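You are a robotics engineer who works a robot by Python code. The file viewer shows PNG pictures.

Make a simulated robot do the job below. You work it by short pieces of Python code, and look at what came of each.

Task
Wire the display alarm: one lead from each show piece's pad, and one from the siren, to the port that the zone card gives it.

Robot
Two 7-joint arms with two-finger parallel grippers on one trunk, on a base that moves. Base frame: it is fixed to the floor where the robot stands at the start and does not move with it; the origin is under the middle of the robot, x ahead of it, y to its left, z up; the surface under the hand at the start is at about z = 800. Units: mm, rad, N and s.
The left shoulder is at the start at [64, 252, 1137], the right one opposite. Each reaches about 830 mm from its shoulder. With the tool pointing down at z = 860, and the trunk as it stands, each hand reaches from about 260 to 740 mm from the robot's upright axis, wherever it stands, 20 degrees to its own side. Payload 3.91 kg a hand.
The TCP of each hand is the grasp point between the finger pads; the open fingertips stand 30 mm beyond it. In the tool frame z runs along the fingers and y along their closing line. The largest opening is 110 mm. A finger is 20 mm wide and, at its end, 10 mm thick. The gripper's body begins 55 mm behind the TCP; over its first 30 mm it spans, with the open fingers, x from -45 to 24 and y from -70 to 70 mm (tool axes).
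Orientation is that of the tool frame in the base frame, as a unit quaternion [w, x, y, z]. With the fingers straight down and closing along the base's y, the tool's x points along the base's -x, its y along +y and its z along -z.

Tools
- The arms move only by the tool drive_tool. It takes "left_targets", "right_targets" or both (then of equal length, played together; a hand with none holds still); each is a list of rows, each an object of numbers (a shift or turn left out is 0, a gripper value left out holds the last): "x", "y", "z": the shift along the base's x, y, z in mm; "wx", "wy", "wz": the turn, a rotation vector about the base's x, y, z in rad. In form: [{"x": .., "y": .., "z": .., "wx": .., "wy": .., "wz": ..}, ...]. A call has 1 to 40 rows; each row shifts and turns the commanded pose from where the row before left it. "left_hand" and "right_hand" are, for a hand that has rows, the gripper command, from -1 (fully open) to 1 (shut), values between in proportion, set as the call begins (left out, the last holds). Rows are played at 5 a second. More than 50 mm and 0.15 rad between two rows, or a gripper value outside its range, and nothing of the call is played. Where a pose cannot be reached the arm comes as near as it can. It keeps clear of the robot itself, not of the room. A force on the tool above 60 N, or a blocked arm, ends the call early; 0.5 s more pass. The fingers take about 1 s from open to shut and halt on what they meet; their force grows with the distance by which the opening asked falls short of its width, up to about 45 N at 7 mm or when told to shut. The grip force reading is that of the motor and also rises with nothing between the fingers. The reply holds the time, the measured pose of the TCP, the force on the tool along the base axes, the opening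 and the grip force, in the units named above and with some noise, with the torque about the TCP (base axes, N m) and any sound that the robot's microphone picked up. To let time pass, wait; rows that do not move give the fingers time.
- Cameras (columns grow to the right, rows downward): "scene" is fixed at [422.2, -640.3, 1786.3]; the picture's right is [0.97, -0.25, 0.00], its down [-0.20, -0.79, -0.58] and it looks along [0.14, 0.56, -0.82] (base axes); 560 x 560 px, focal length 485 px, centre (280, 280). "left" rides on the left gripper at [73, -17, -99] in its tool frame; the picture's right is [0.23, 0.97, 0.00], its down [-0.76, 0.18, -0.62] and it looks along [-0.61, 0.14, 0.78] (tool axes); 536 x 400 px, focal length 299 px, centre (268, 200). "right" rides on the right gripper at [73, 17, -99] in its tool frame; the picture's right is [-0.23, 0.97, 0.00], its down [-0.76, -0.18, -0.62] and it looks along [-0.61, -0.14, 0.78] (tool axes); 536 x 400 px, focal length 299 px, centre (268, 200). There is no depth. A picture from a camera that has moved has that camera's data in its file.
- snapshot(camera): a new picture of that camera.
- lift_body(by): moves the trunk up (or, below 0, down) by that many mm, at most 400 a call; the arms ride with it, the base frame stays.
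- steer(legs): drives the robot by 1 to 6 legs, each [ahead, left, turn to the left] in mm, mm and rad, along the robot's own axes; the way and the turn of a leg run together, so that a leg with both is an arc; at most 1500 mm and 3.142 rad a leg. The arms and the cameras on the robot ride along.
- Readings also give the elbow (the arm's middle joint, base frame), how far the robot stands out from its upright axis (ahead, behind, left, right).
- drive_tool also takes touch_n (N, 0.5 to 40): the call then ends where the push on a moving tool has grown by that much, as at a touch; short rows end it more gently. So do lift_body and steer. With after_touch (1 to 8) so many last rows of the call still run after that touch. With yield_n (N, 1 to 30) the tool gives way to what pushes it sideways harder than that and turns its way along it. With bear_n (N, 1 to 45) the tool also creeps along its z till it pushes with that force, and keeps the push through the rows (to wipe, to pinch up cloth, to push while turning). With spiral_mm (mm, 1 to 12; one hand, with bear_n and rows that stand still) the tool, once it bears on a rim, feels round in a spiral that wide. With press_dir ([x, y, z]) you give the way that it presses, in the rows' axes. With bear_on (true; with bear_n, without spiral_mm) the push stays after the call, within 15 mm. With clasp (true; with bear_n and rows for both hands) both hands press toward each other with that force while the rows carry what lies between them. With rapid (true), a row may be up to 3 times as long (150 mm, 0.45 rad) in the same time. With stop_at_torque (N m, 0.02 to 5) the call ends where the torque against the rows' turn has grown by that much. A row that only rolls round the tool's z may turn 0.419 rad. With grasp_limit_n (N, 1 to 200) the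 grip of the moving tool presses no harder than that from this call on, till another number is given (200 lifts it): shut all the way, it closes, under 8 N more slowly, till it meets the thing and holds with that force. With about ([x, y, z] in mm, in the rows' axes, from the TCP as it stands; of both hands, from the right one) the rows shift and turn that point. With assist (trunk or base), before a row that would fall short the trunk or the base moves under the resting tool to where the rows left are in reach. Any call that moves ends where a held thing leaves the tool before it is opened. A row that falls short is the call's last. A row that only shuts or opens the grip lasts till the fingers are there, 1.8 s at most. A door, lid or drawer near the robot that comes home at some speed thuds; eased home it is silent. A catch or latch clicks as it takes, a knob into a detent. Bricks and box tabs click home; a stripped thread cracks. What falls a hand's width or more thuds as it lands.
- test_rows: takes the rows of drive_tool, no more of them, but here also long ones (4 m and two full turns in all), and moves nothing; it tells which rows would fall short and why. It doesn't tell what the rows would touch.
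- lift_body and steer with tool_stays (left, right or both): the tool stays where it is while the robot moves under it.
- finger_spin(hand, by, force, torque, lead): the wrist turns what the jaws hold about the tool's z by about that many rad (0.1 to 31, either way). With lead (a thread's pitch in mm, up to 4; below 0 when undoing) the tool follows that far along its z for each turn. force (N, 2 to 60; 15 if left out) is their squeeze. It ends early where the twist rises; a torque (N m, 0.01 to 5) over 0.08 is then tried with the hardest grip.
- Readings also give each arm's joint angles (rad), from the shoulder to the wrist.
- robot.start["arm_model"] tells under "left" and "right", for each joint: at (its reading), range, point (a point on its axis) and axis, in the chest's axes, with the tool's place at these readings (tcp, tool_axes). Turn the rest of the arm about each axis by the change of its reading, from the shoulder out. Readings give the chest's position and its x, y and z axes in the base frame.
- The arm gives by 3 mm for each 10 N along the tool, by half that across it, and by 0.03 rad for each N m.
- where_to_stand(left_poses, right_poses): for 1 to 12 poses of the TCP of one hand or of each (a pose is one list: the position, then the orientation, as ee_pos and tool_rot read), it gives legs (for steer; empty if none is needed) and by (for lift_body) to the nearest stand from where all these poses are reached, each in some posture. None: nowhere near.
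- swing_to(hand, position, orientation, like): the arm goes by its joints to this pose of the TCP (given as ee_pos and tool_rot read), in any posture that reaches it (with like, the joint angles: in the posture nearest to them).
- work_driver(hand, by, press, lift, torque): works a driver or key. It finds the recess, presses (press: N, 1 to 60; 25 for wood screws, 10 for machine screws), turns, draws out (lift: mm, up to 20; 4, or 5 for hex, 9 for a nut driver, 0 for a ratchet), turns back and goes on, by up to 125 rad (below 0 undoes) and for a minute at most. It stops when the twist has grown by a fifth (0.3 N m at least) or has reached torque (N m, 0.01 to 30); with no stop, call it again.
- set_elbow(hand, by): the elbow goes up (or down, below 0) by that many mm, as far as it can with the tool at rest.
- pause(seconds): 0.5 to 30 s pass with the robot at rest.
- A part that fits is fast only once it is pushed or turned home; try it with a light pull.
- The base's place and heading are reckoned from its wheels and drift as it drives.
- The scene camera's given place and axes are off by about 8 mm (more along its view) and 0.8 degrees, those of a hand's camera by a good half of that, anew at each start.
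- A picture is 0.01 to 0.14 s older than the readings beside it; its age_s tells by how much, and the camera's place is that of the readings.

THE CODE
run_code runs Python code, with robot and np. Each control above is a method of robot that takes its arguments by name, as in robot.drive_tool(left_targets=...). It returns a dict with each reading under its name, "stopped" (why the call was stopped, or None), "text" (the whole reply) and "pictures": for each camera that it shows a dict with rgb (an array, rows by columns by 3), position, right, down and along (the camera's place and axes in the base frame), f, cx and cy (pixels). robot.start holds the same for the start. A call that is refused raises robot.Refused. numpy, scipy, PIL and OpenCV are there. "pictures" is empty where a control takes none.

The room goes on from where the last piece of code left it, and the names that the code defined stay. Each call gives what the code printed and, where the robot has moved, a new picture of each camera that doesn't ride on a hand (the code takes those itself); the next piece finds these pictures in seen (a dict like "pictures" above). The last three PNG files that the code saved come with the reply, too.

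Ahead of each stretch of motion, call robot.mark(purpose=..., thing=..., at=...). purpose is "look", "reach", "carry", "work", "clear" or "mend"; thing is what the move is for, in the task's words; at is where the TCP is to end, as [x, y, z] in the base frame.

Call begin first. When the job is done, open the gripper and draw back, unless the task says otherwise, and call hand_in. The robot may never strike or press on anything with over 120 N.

Request:
begin()

```text
The code runs in /workdir/runs/start0.
t: 0.0
left_ee_pos: [429.9, 196.6, 1097.2]
left_tool_rot: [0.0, -0.001, 1.0, 0.001]
left_ft_force: [0.5, -0.4, 0.5]
left_moment: [0.0, 0.0, 0.01]
left_opening: 110.2
left_grip_force: 0.1
left_joint angles: [2.035, 0.731, -1.086, 1.99, 1.778, -2.011, 1.306]
left_elbow: [330.5, 453.9, 1148.2]
right_ee_pos: [316.9, -178.8, 1143.6]
right_tool_rot: [0.0, 0.001, 1.0, 0.001]
right_ft_force: [-0.5, -0.2, -0.4]
right_moment: [0.01, 0.02, 0.0]
right_opening: 109.8
right_grip_force: 0.0
right_joint angles: [2.169, 0.714, -0.974, 2.253, 2.119, -2.011, 1.696]
right_elbow: [326.6, -451.8, 1189.7]
trunk travel left (down, up): [-400.0, 114.0]
robot x, y, heading: [0.5, -0.2, -0.002]
stands out: [476.0, 291.0, 529.0, 528.0]
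chest position: [46.1, -0.0, 1145.3]
chest axes: [[0.8926, 0.0, -0.4508], [0.0, 1.0, 0.0], [0.4508, 0.0, 0.8926]]
at 0 s; pictures: scene
```

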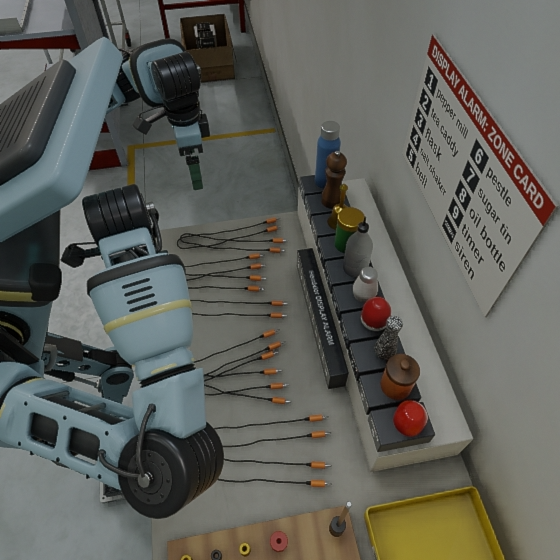

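```python
from PIL import Image
import cv2, json
def save(p, name, scale=2):
    im = Image.fromarray(p['rgb'])
    im = im.resize((im.width*scale, im.height*scale), Image.LANCZOS)
    im.save(name)
print(robot.start.keys())
pics={}
for c in ['scene','left','right']:
    r = robot.snapshot(camera=c)
    p = r['pictures'][c]
    pics[c]=p
    print(c, {k:v for k,v in p.items() if k!='rgb'})
    save(p, c+'0.png', 3 if c!='scene' else 2)
print(robot.start['arm_model'])
```

```text
dict_keys(['stopped', 'text', 't', 'left_ee_pos', 'left_tool_rot', 'left_ft_force', 'left_moment', 'left_opening', 'left_grip_force', 'left_joint angles', 'left_elbow', 'right_ee_pos', 'right_tool_rot', 'right_ft_force', 'right_moment', 'right_opening', 'right_grip_force', 'right_joint angles', 'right_elbow', 'trunk travel left (down, up)', 'robot x, y, heading', 'stands out', 'chest position', 'chest axes', 'pictures', 'arm_model'])
scene {'position': array([ 422.2, -640.3, 1786.3]), 'right': array([ 0.969 , -0.2469,  0.    ]), 'down': array([-0.2013, -0.7902, -0.5788]), 'along': array([ 0.1429,  0.5609, -0.8155]), 'f': 485.2, 'cx': 280.0, 'cy': 280.0, 'age_s': 0.07}
left {'position': array([ 357.1,  180. , 1194.5]), 'right': array([-2.303e-01,  9.731e-01,  2.000e-04]), 'down': array([0.7612, 0.18  , 0.623 ]), 'along': array([ 0.6062,  0.1436, -0.7823]), 'f': 299.0, 'cx': 268.0, 'cy': 200.0, 'age_s': 0.048}
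right {'position': array([ 245.8, -162.2, 1241.4]), 'right': array([0.2295, 0.9733, 0.001 ]), 'down': array([ 0.7609, -0.1801,  0.6234]), 'along': array([ 0.6069, -0.1423, -0.782 ]), 'f': 299.0, 'cx': 268.0, 'cy': 200.0, 'age_s': 0.029}
{'left': {'at': [2.03418, 0.73147, -1.08542, 1.98933, 1.77762, -2.0101, 1.30481], 'range': [[-1.15192, 2.96706], [-0.40143, 2.56563], [-2.56563, 2.56563], [0.03491, 2.51327], [-2.86234, 2.86234], [-2.00713, 2.00713], [-3.00197, 3.00197]], 'point': [[20.0, 182.0, 0.0], [20.0, 252.0, 0.0], [86.5, 318.7, 33.2], [251.1, 454.6, 131.2], [275.4, 379.1, 196.5], [280.0, 196.7, 298.3], [304.8, 196.7, 249.2]], 'axis': [[0.0, -1.0, 0.0], [-0.447, 0.0, 0.8945], [-0.6656, -0.668, -0.3327], [0.6742, -0.3472, -0.6518], [-0.0218, 0.8728, -0.4875], [-0.861, -0.2643, -0.4346], [-0.4507, 0.0001, 0.8927]], 'slides': [False, False, False, False, False, False, False], 'tcp': [365.6, 196.7, 128.7], 'tool_axes': [[-0.8927, -0.0014, -0.4507], [-0.0012, 1.0, -0.0007], [0.4507, -0.0001, -0.8927]]}, 'right': {'at': [2.16875, 0.71454, -0.97407, 2.25357, 2.11953, -2.0101, 1.69594], 'range': [[-1.15192, 2.96706], [-0.40143, 2.56563], [-2.56563, 2.56563], [0.03491, 2.51327], [-2.86234, 2.86234], [-2.00713, 2.00713], [-3.00197, 3.00197]], 'point': [[20.0, -182.0, 0.0], [20.0, -252.0, 0.0], [82.3, -317.4, 42.5], [231.7, -451.3, 164.6], [220.1, -366.5, 221.4], [159.1, -178.8, 290.0], [183.9, -178.8, 240.9]], 'axis': [[0.0, -1.0, 0.0], [0.5629, 0.0, -0.8265], [0.6243, -0.6553, 0.4252], [-0.77, -0.4244, 0.4765], [-0.2917, 0.8982, 0.3287], [0.8858, 0.1241, 0.4472], [0.4507, -0.0004, -0.8927]], 'slides': [False, False, False, False, False, False, False], 'tcp': [244.8, -178.9, 120.4], 'tool_axes': [[-0.8927, 0.0008, -0.4507], [0.0009, 1.0, 0.0], [0.4507, -0.0004, -0.8927]]}}
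at 0 s; pictures: scene0.png, left0.png, right0.png
```

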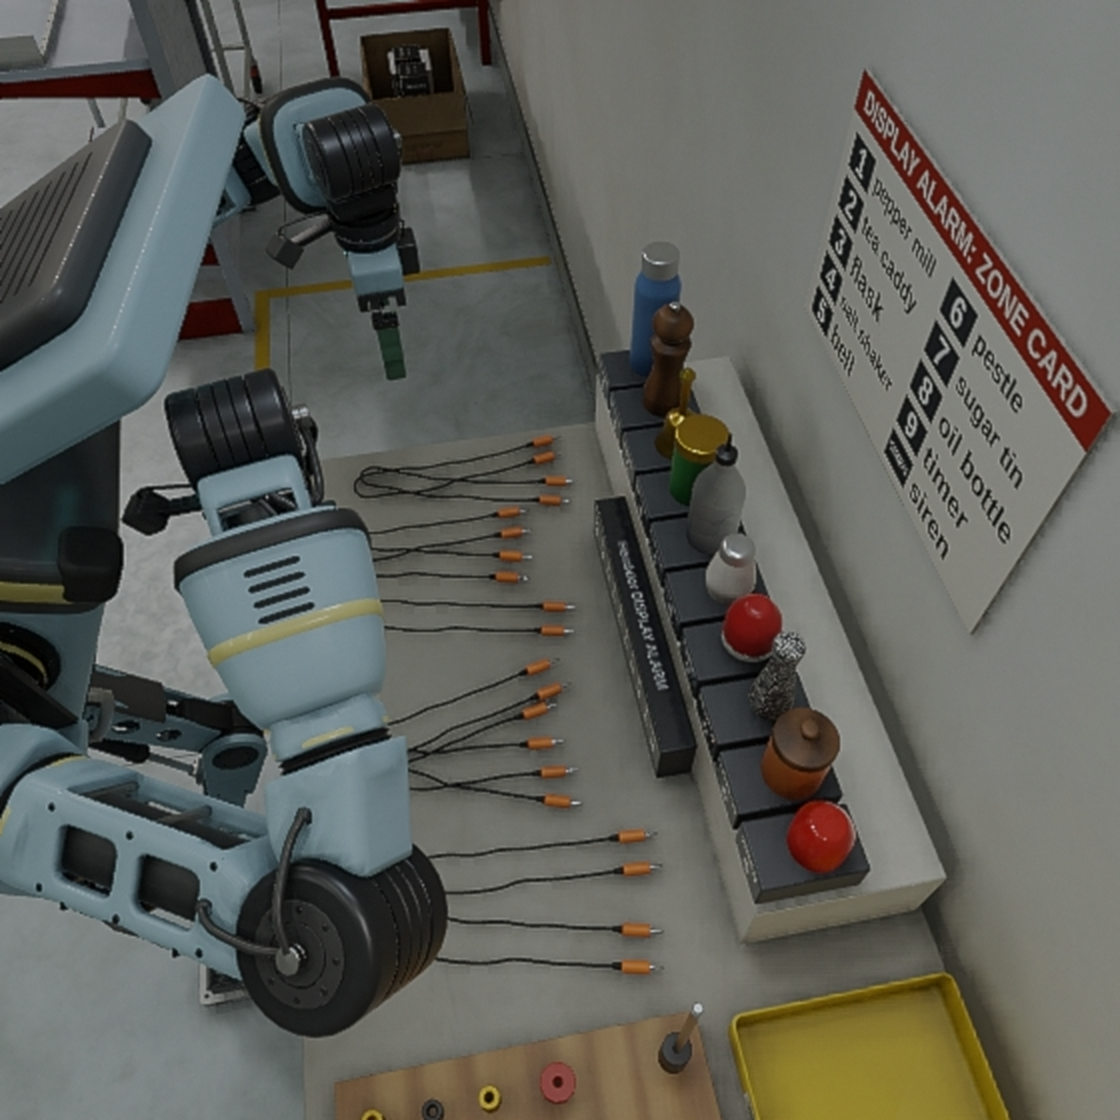

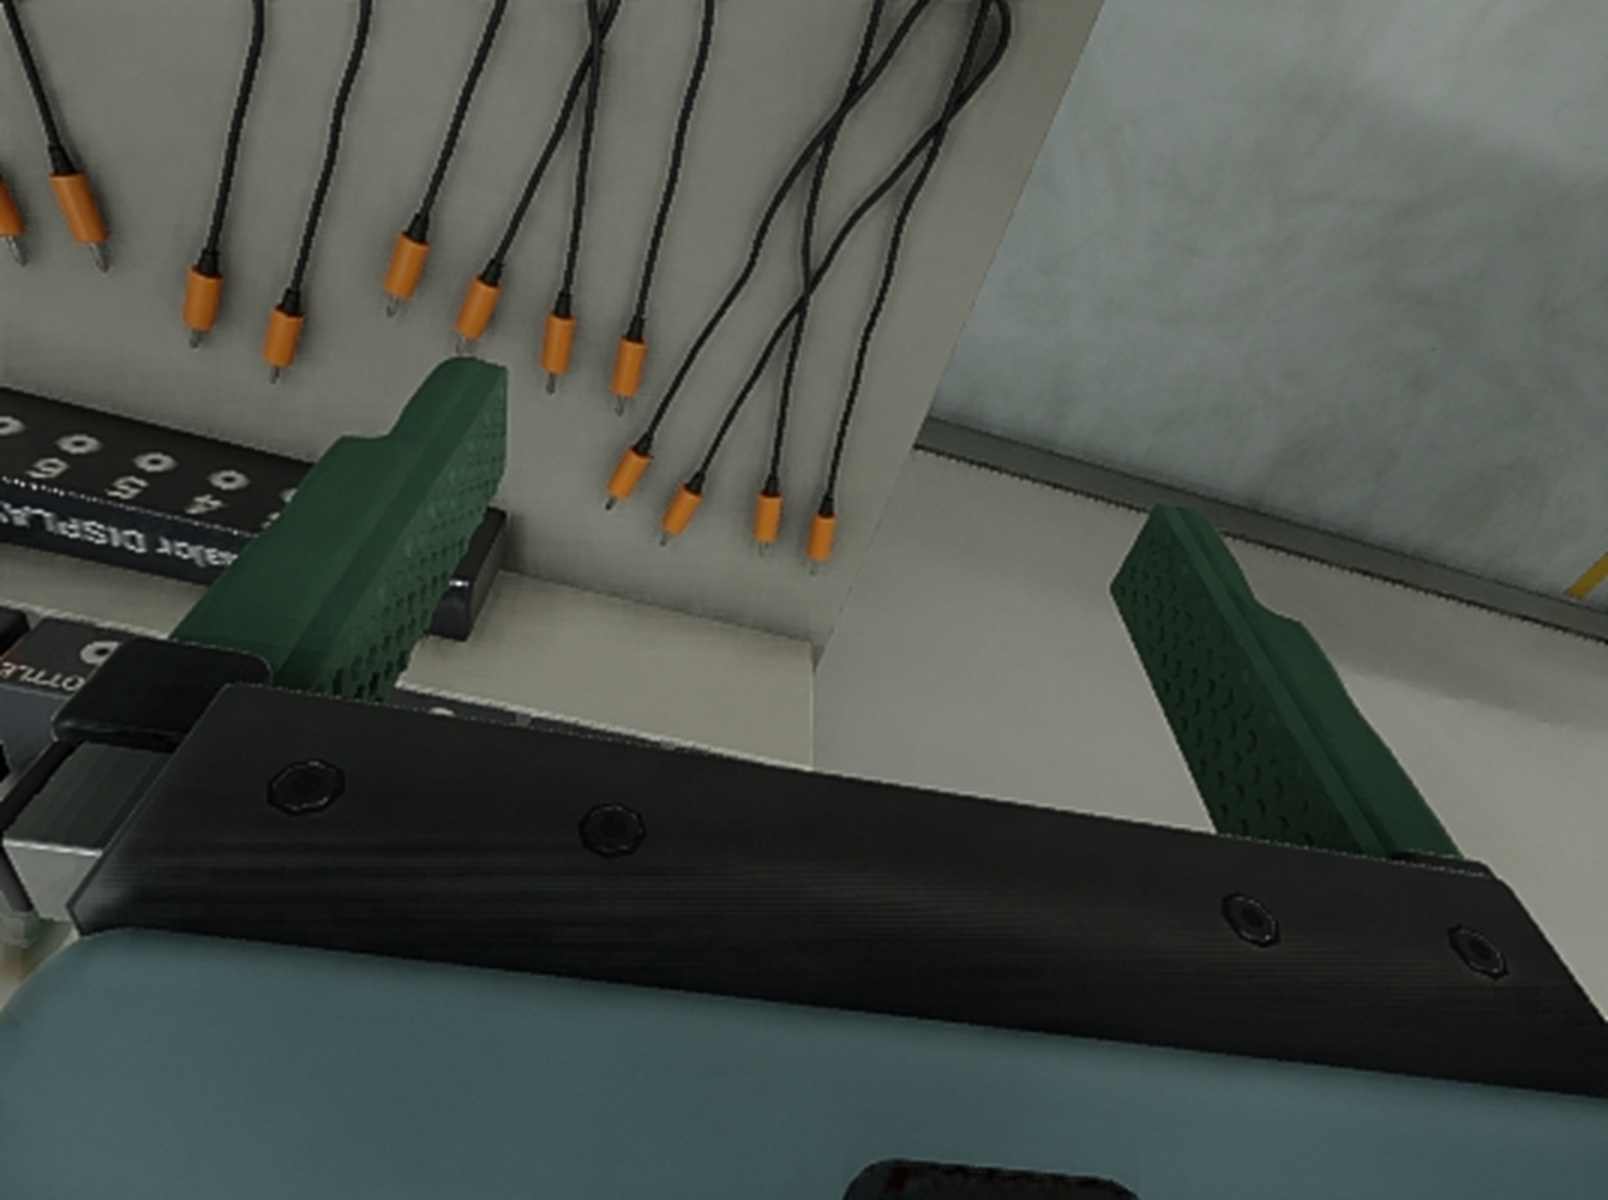

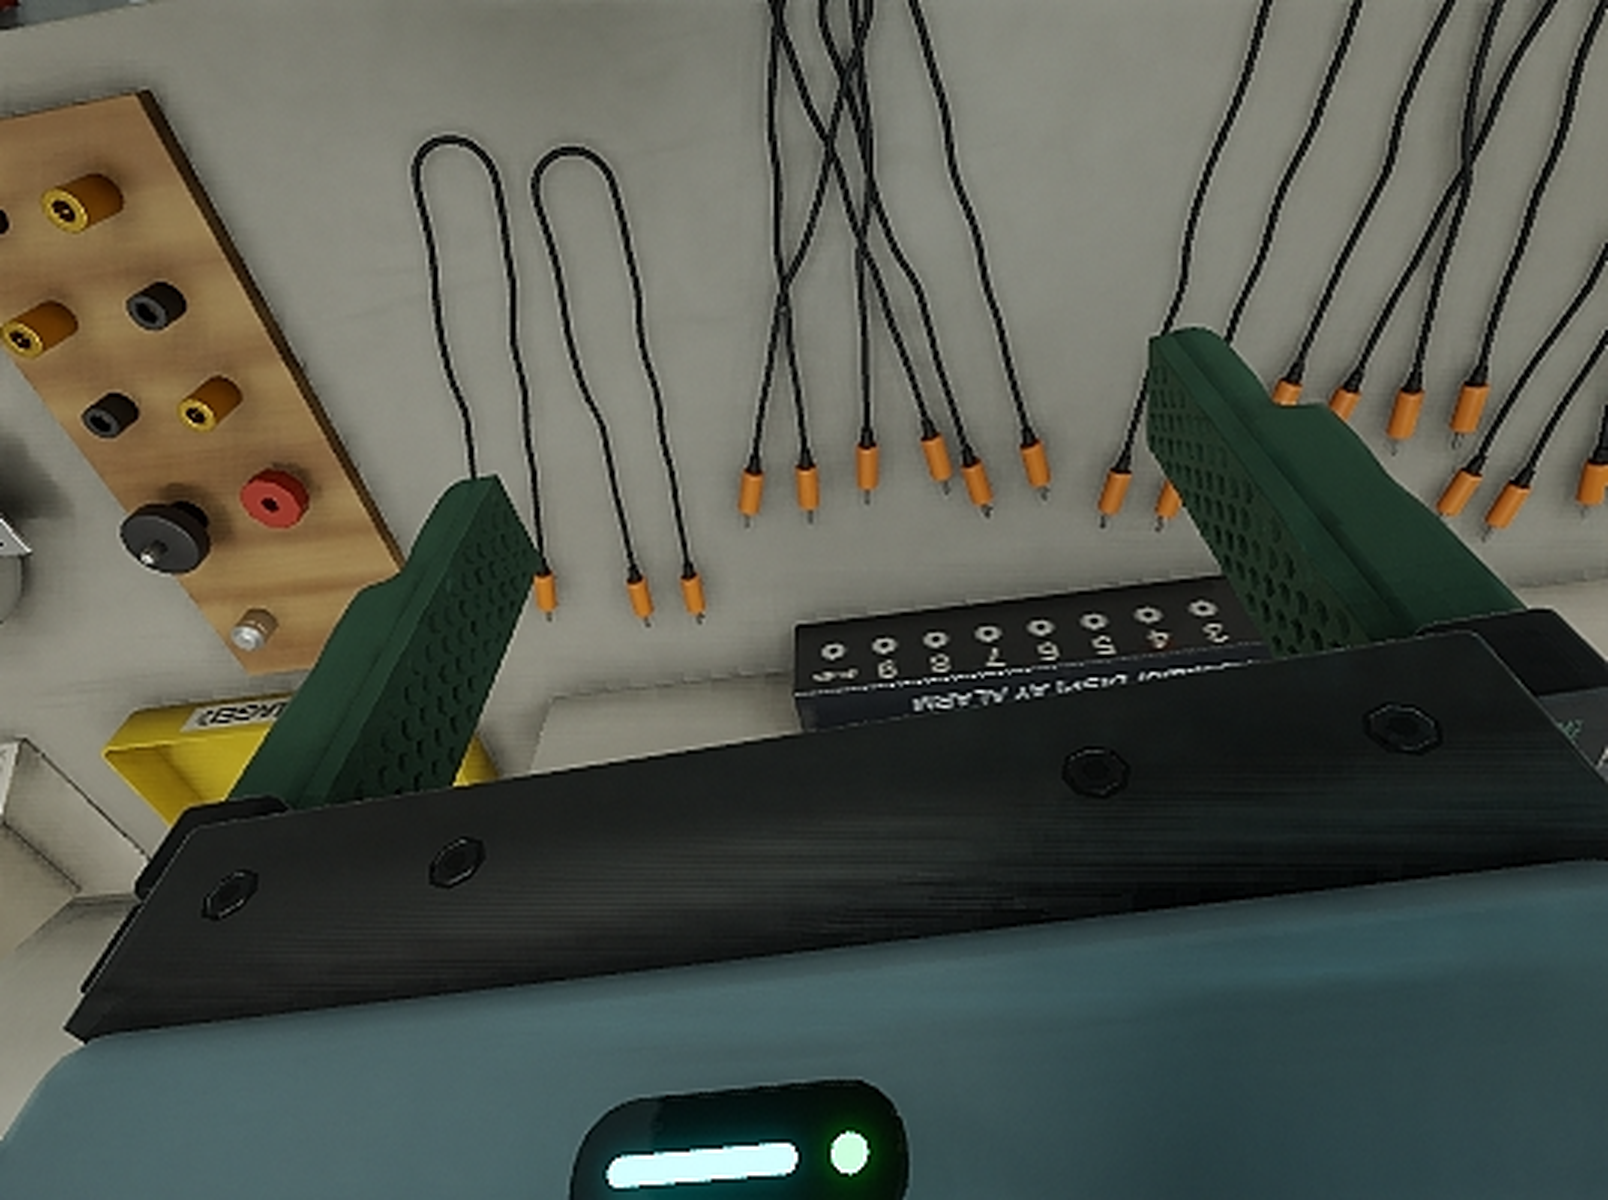

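```python
def crop(p, box, name, scale=6, rot=False):
    im = Image.fromarray(p['rgb']).crop(box)
    im = im.resize((im.width*scale, im.height*scale), Image.BICUBIC)
    if rot: im=im.rotate(180)
    im.save(name)
def avgsnap(c, n=6):
    acc=None
    for i in range(n):
        p=robot.snapshot(camera=c)['pictures'][c]
        acc = p['rgb'].astype(float) if acc is None else acc+p['rgb']
    p=dict(p); p['rgb']=np.clip(acc/n+0.5,0,255).astype(np.uint8)
    return p
S0=avgsnap('scene',8)
crop(S0,(280,110,480,480),'a.png',4)
crop(S0,(395,25,560,325),'b.png',5)
crop(S0,(160,200,340,500),'c.png',5)
print(robot.snapshot(camera='scene')['t'])
```

```text
Traceback (most recent call last):
  File "code2", line 18, in <module>
    print(robot.snapshot(camera='scene')['t'])
          ~~~~~~~~~~~~~~~~~~~~~~~~~~~~~~^^^^^
KeyError: 't'
at 0 s; pictures: a.png, b.png, c.png
```

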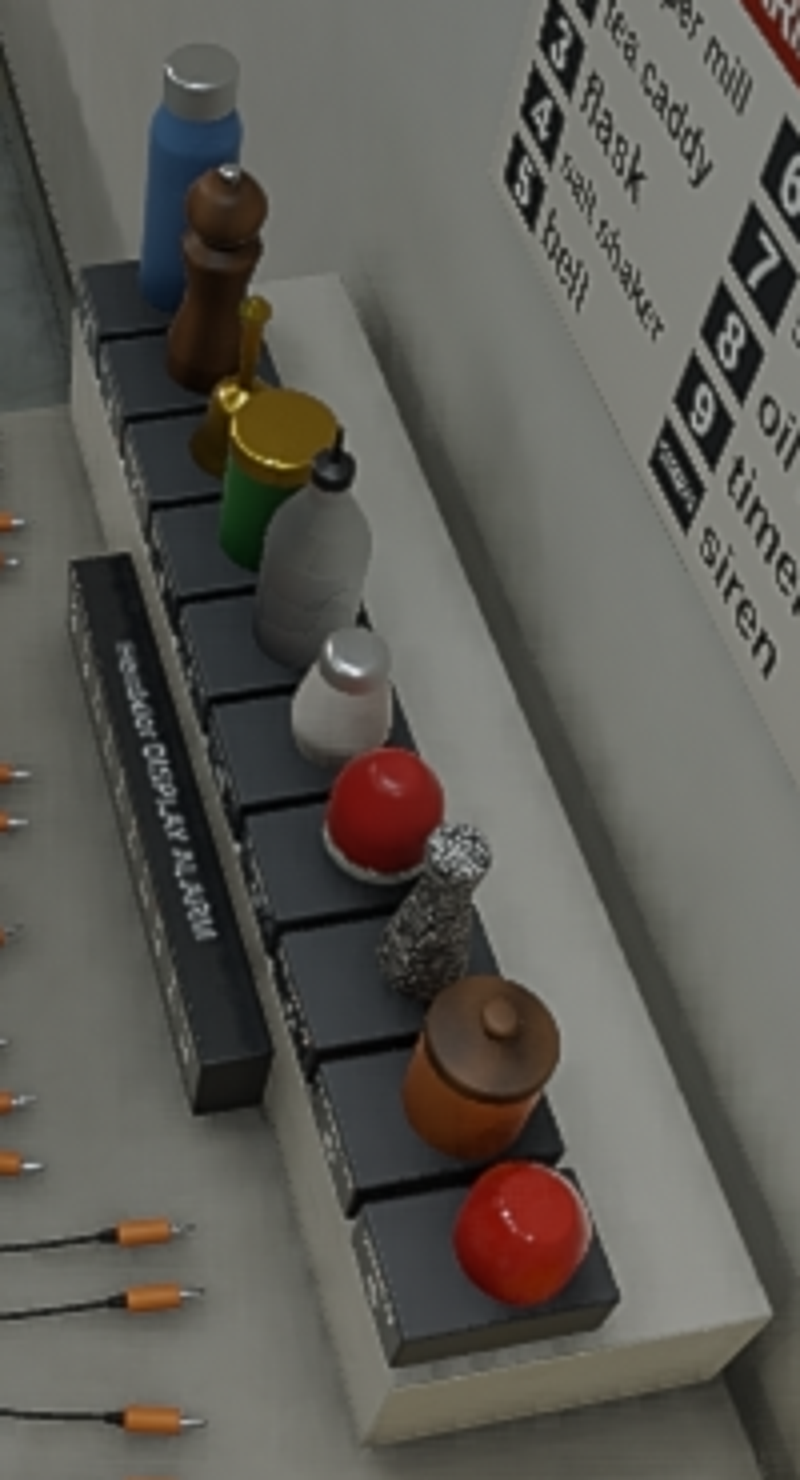

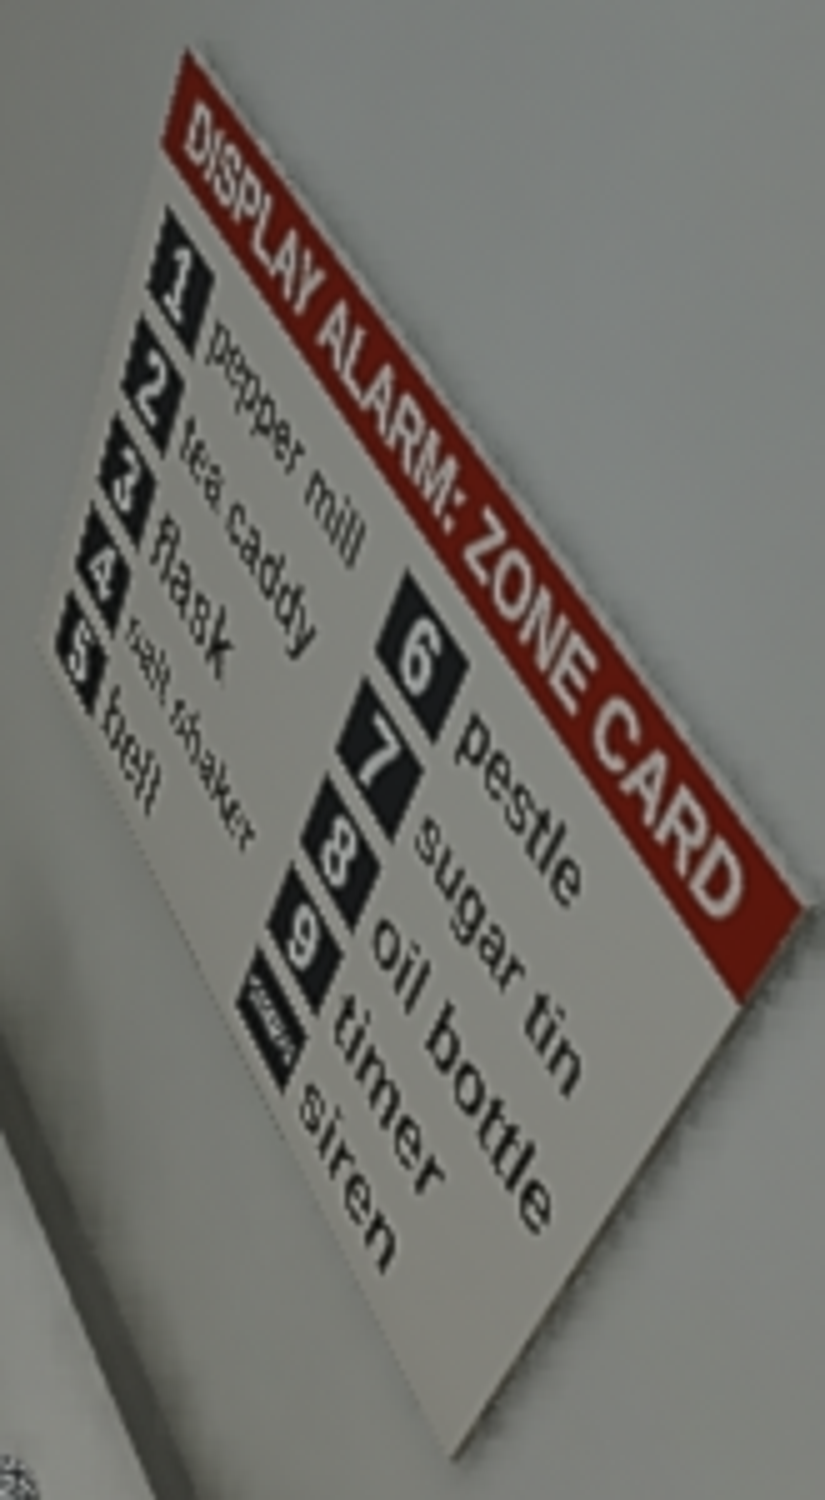

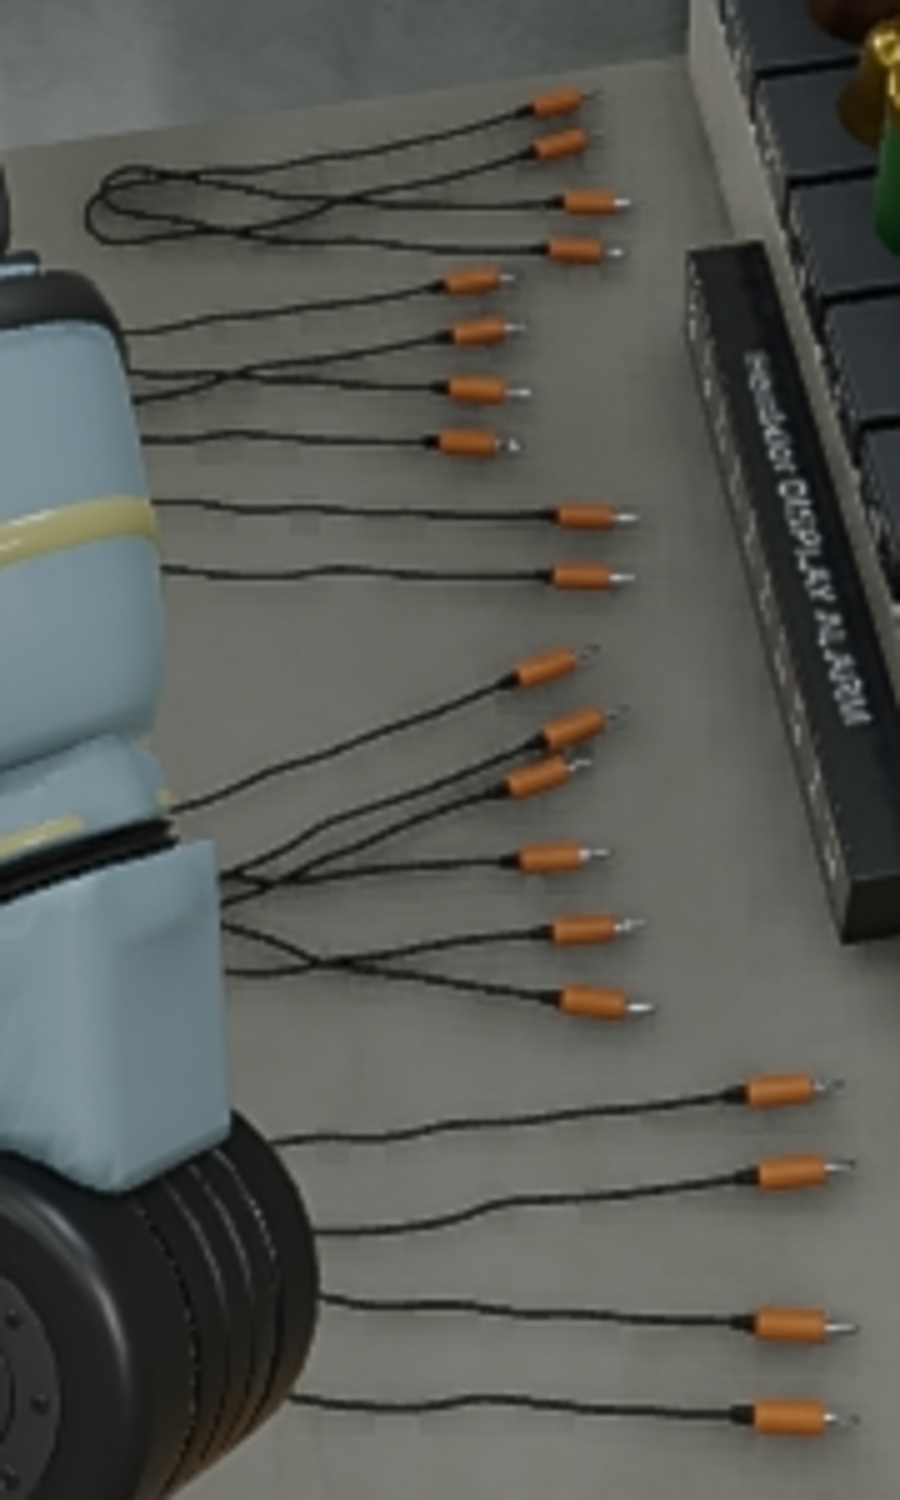

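```python
from scipy.spatial.transform import Rotation as Rot
from PIL import ImageDraw
L0=avgsnap('left',8); R0=avgsnap('right',8)
def proj(p,X):
    X=np.asarray(X,float); d=X-p['position']
    z=d@p['along']
    return np.stack([p['cx']+p['f']*(d@p['right'])/z, p['cy']+p['f']*(d@p['down'])/z],-1)
def ray(p,u,v):
    d=p['along']+(u-p['cx'])/p['f']*p['right']+(v-p['cy'])/p['f']*p['down']
    return d/np.linalg.norm(d)
def hit(p,u,v,z=None,x=None):
    d=ray(p,u,v); o=p['position']
    t=(z-o[2])/d[2] if z is not None else (x-o[0])/d[0]
    return o+t*d
def tri(obs):
    A=np.zeros((3,3)); b=np.zeros(3)
    for p,u,v in obs:
        d=ray(p,u,v); M=np.eye(3)-np.outer(d,d); A+=M; b+=M@p['position']
    X=np.linalg.solve(A,b)
    return X,[np.round(proj(p,X)-[u,v],1) for p,u,v in obs]
def topdown(p,z,xr,yr,s=2,name=None,grid=50):
    # picture: up = +x, left = +y
    xs=np.arange(xr[1],xr[0],-1/s); ys=np.arange(yr[1],yr[0],-1/s)
    X,Y=np.meshgrid(xs,ys,indexing='ij')
    P=np.stack([X,Y,np.full_like(X,z)],-1)
    uv=proj(p,P).astype(np.float32)-0.5
    im=cv2.remap(p['rgb'],uv[...,0],uv[...,1],cv2.INTER_CUBIC)
    im=Image.fromarray(im)
    if grid:
        d=ImageDraw.Draw(im)
        for x in range(int(np.ceil(xr[0]/grid))*grid,int(xr[1])+1,grid):
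            r=(xr[1]-x)*s; d.line([(0,r),(12,r)],fill=(255,255,0)); d.text((14,r-5),str(x),fill=(255,255,0))
            for y in range(int(np.ceil(yr[0]/grid))*grid,int(yr[1])+1,grid):
                c=(yr[1]-y)*s; d.line([(c-3,r),(c+3,r)],fill=(0,255,255)); d.line([(c,r-3),(c,r+3)],fill=(0,255,255))
        for y in range(int(np.ceil(yr[0]/grid))*grid,int(yr[1])+1,grid):
            c=(yr[1]-y)*s; d.line([(c,0),(c,12)],fill=(255,255,0)); d.text((c+2,12),str(y),fill=(255,255,0))
    if name: im.save(name)
    return im
for p,n in [(S0,'a.png'),(L0,'b.png'),(R0,'c.png')]:
    topdown(p,806,(200,800),(-480,420),s=2,name=n)
```

```text
at 0 s; pictures: a.png, b.png, c.png
```

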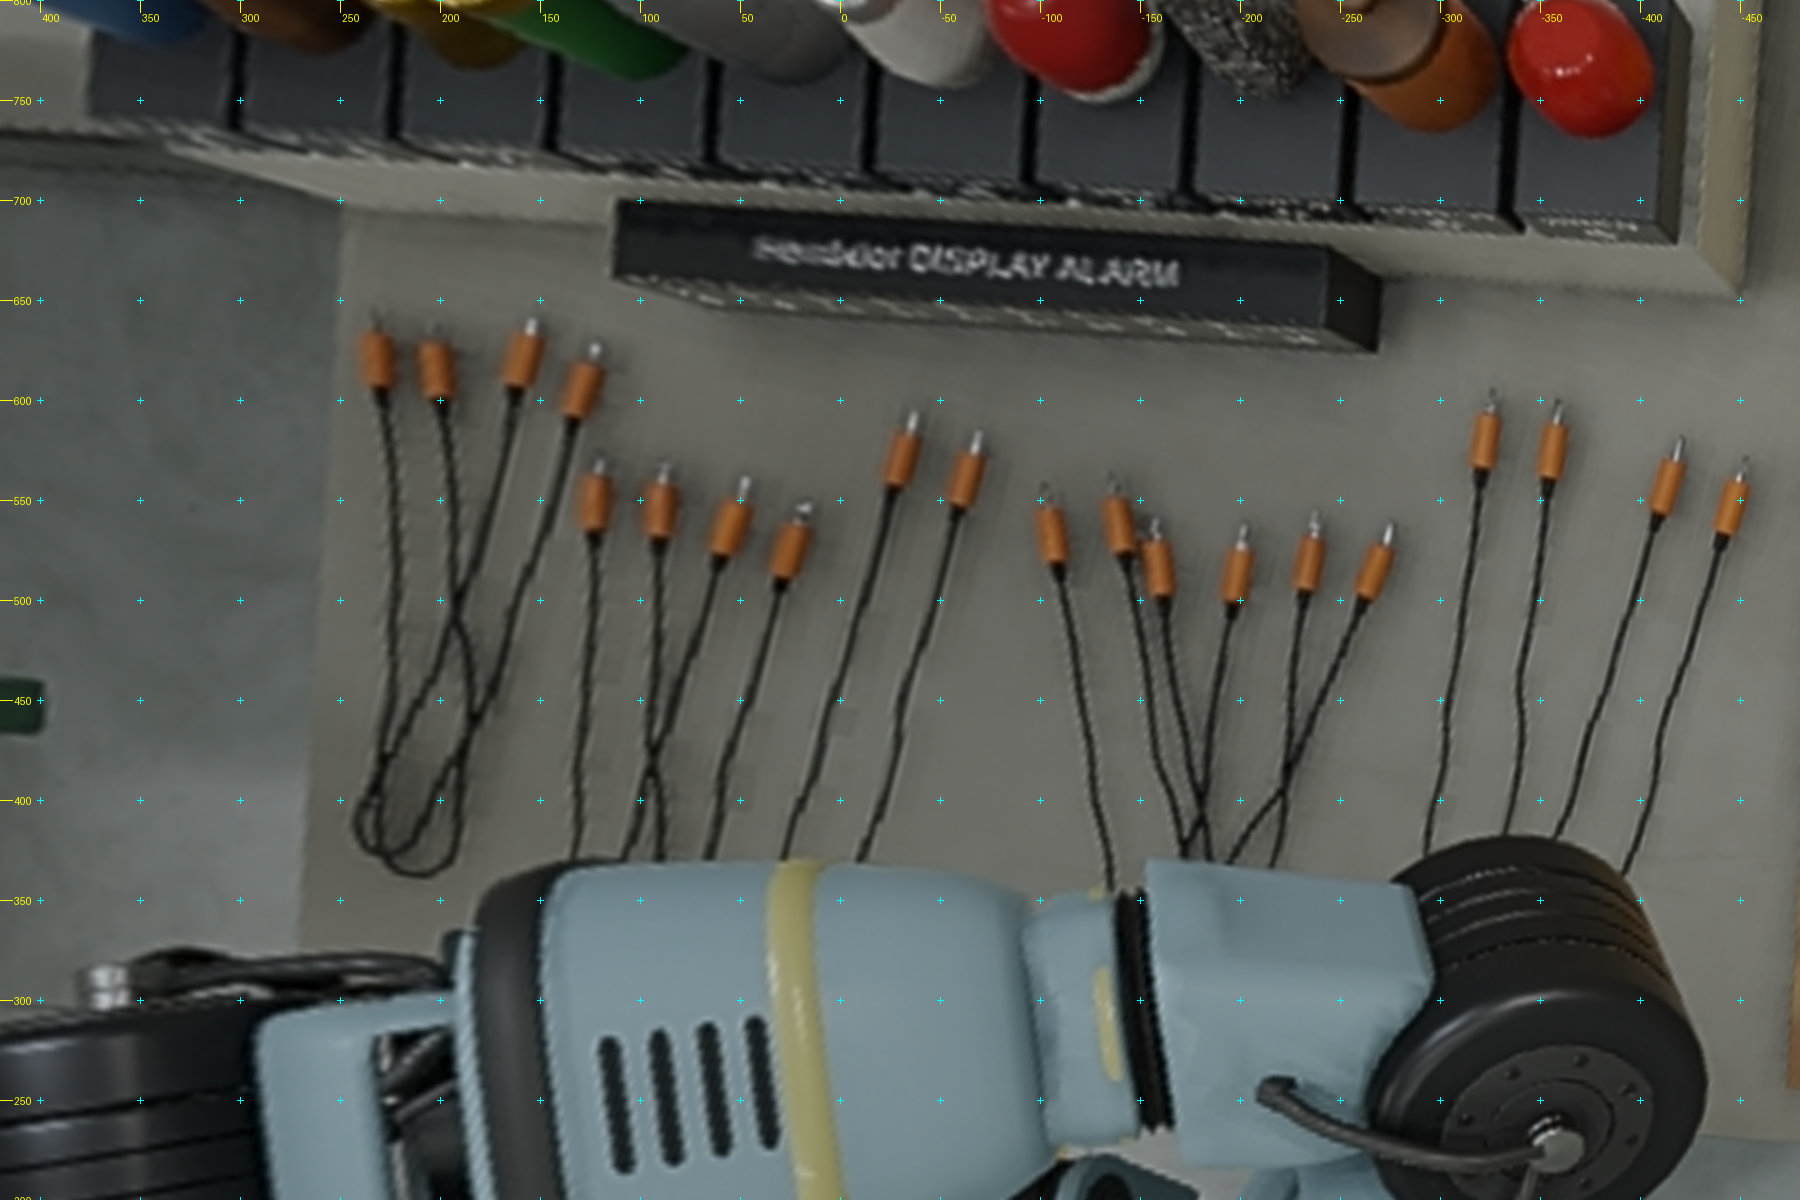

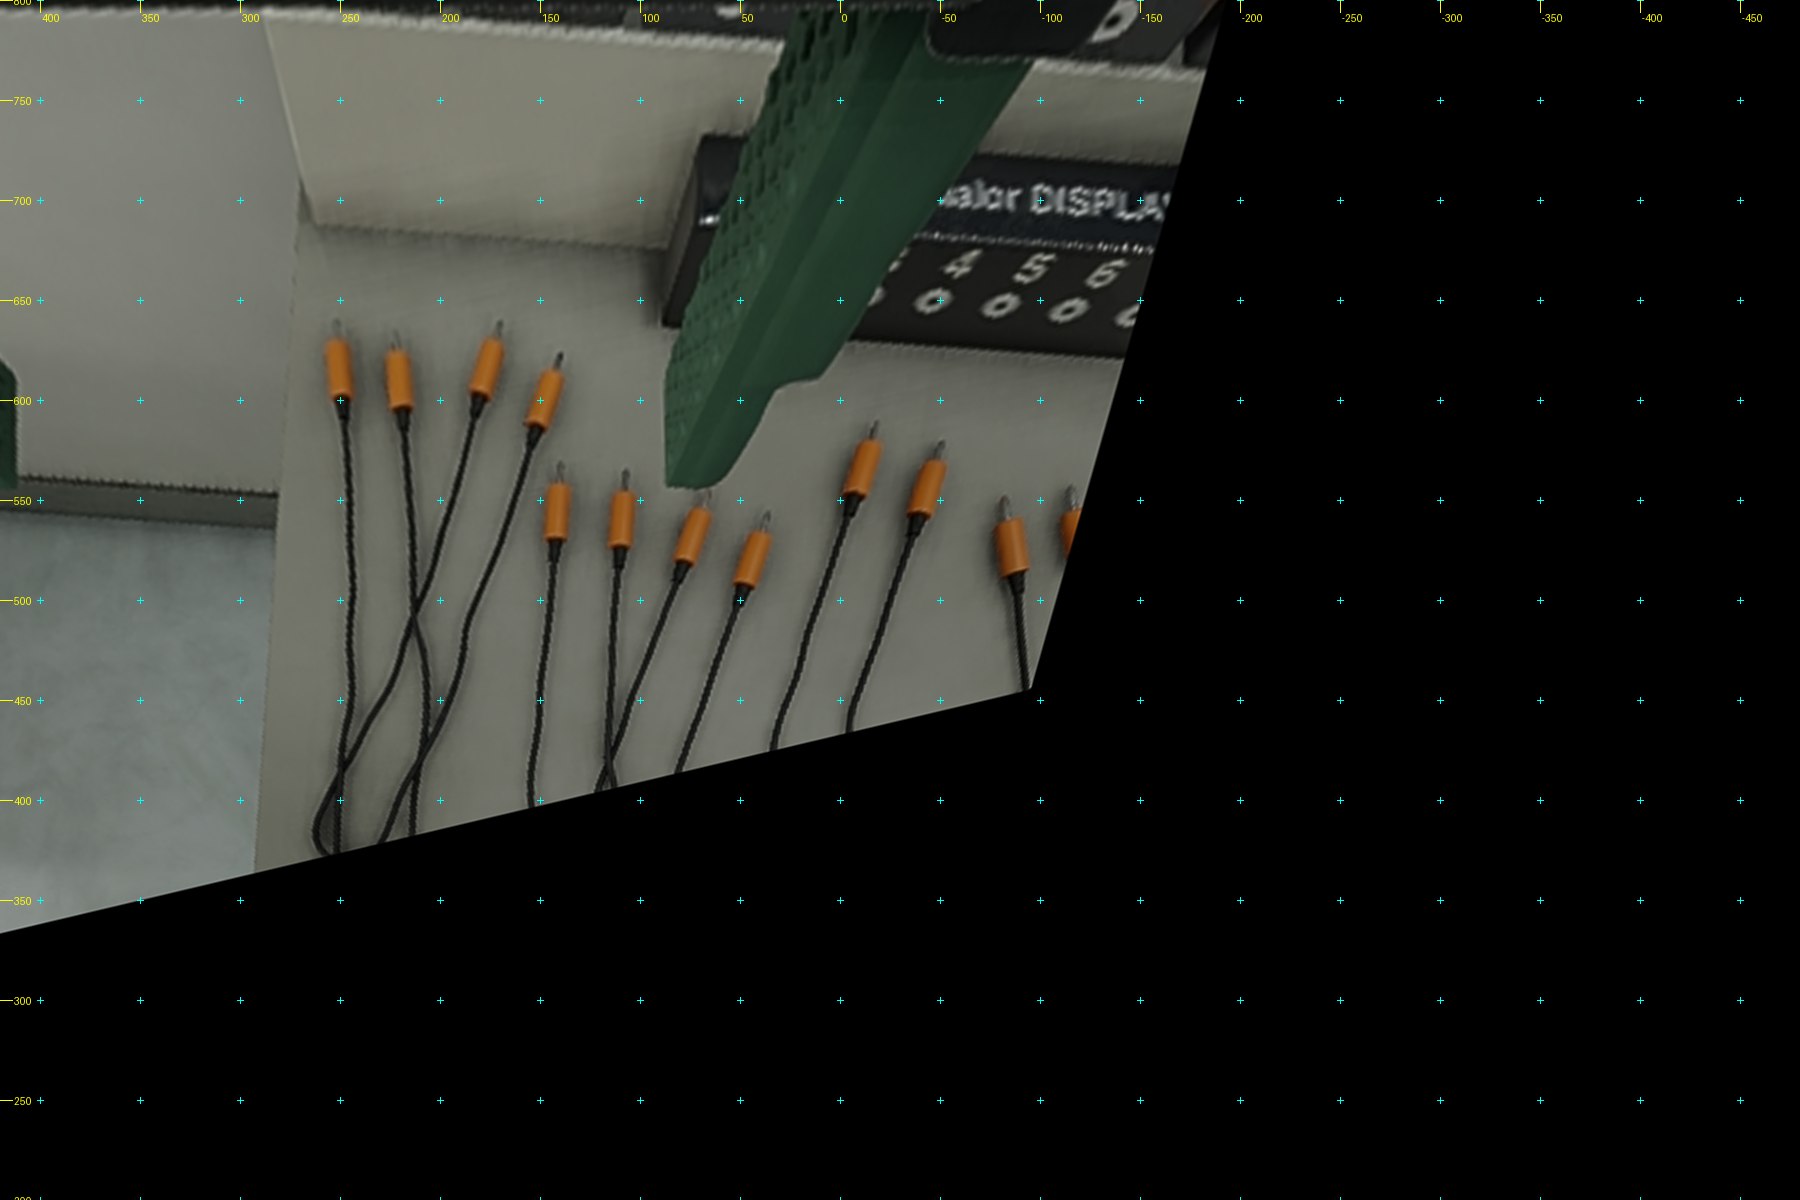

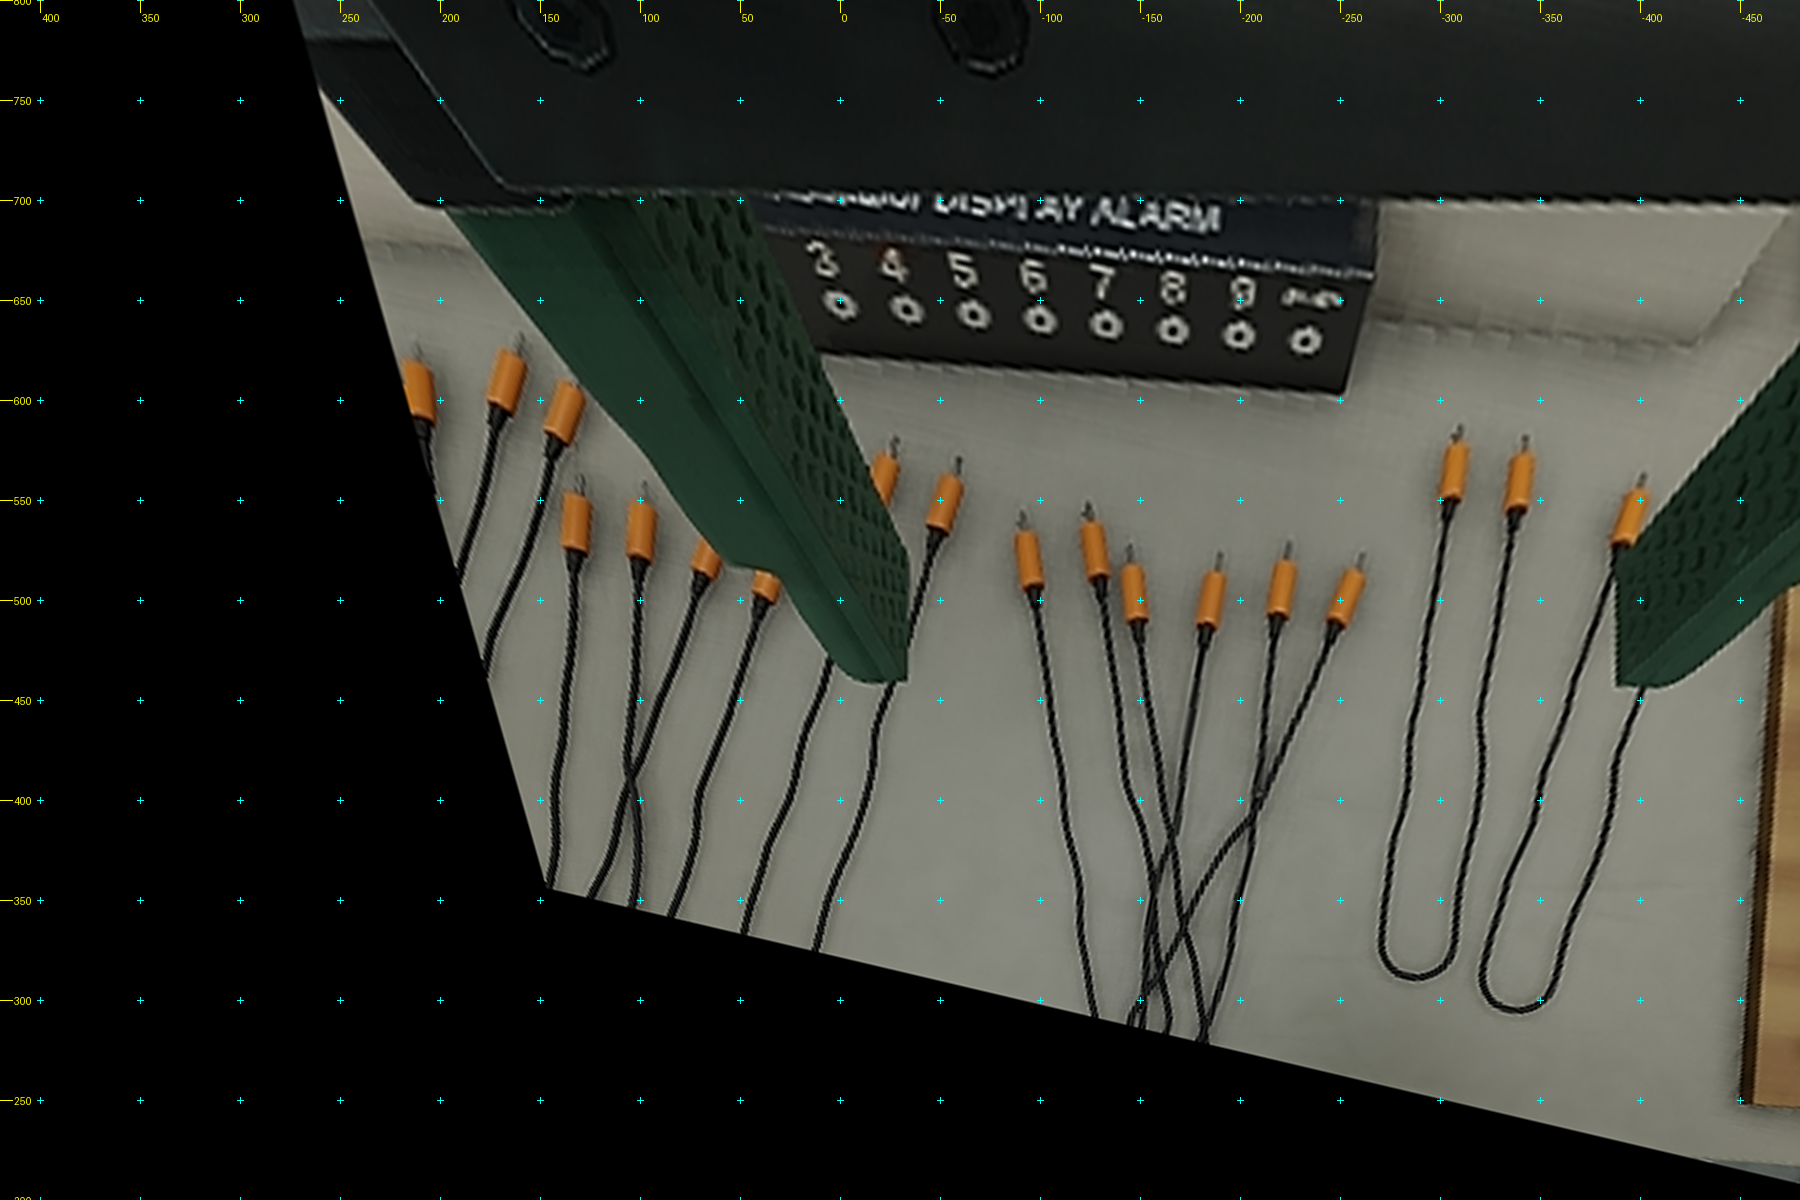

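```python
def zoom(p,box,name=None,s=8,step=10,marks=None,gain=1.0):
    u0,v0,u1,v1=box
    a=np.clip(p['rgb'].astype(float)*gain,0,255).astype(np.uint8)
    im=Image.fromarray(a).crop(box).resize(((u1-u0)*s,(v1-v0)*s),Image.BICUBIC)
    d=ImageDraw.Draw(im)
    for u in range(int(np.ceil(u0/step))*step,u1,step):
        d.line([((u-u0)*s,0),((u-u0)*s,8)],fill=(255,255,0)); d.text(((u-u0)*s+2,8),str(u),fill=(255,255,0))
    for v in range(int(np.ceil(v0/step))*step,v1,step):
        d.line([(0,(v-v0)*s),(8,(v-v0)*s)],fill=(255,255,0)); d.text((10,(v-v0)*s-5),str(v),fill=(255,255,0))
    if marks is not None:
        for m in marks:
            x,y=(m[0]-u0)*s,(m[1]-v0)*s
            d.line([(x-5,y),(x+5,y)],fill=(255,0,255)); d.line([(x,y-5),(x,y+5)],fill=(255,0,255))
    if name: im.save(name)
    return im
def q2R(q): return Rot.from_quat([q[1],q[2],q[3],q[0]]).as_matrix()
def R2q(R):
    q=Rot.from_matrix(R).as_quat(); return [q[3],q[0],q[1],q[2]]
st=robot.start
print(robot.snapshot(camera='left').keys())
for h,p in [('left',L0),('right',R0)]:
    R=q2R(st[h+'_tool_rot']); t=np.array(st[h+'_ee_pos'])
    print(h, R.T@(p['position']-t), R.T@p['right'], R.T@p['down'], R.T@p['along'])
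    pts=[t+R@np.array([x,y,30]) for x in(-10,10) for y in (-55,55)]
    m=proj(p,pts); print(m)
    a=zoom(p,(120,100,200,230) if h=='left' else (120,140,200,270),s=7,marks=m,gain=1.6)
    b=zoom(p,(350,150,430,280) if h=='left' else (360,90,440,220),s=7,marks=m,gain=1.6)
    im=Image.new('RGB',(a.width*2,a.height)); im.paste(a,(0,0)); im.paste(b,(a.width,0)); im.save(h+'_f.png')
zoom(R0,(255,180,430,250),'c.png',s=9,gain=1.3)
```

```text
dict_keys(['stopped', 'text', 'taken', 'pictures'])
left [ 72.83285973 -16.25973428 -97.33285973] [0.22835334 0.97355711 0.00174666] [-0.76155972  0.17972288 -0.62264028] [-0.60648442  0.14082243  0.78258442]
[[151.22253306 152.04799976]
 [362.76030606 193.65544584]
 [150.83764145 113.22898383]
 [379.77736959 162.32004743]]
right [ 71.13325333  16.65333349 -97.76674667] [-2.27552943e-01  9.73757106e-01  9.47057106e-04] [-0.76125743 -0.17733069 -0.62375743] [-0.60718495 -0.14264963  0.78171505]
[[171.95566925 190.19509466]
 [384.38559869 148.52834481]
 [154.78993433 158.46394276]
 [384.78540544 109.16452182]]
at 0 s; pictures: left_f.png, right_f.png, c.png
```

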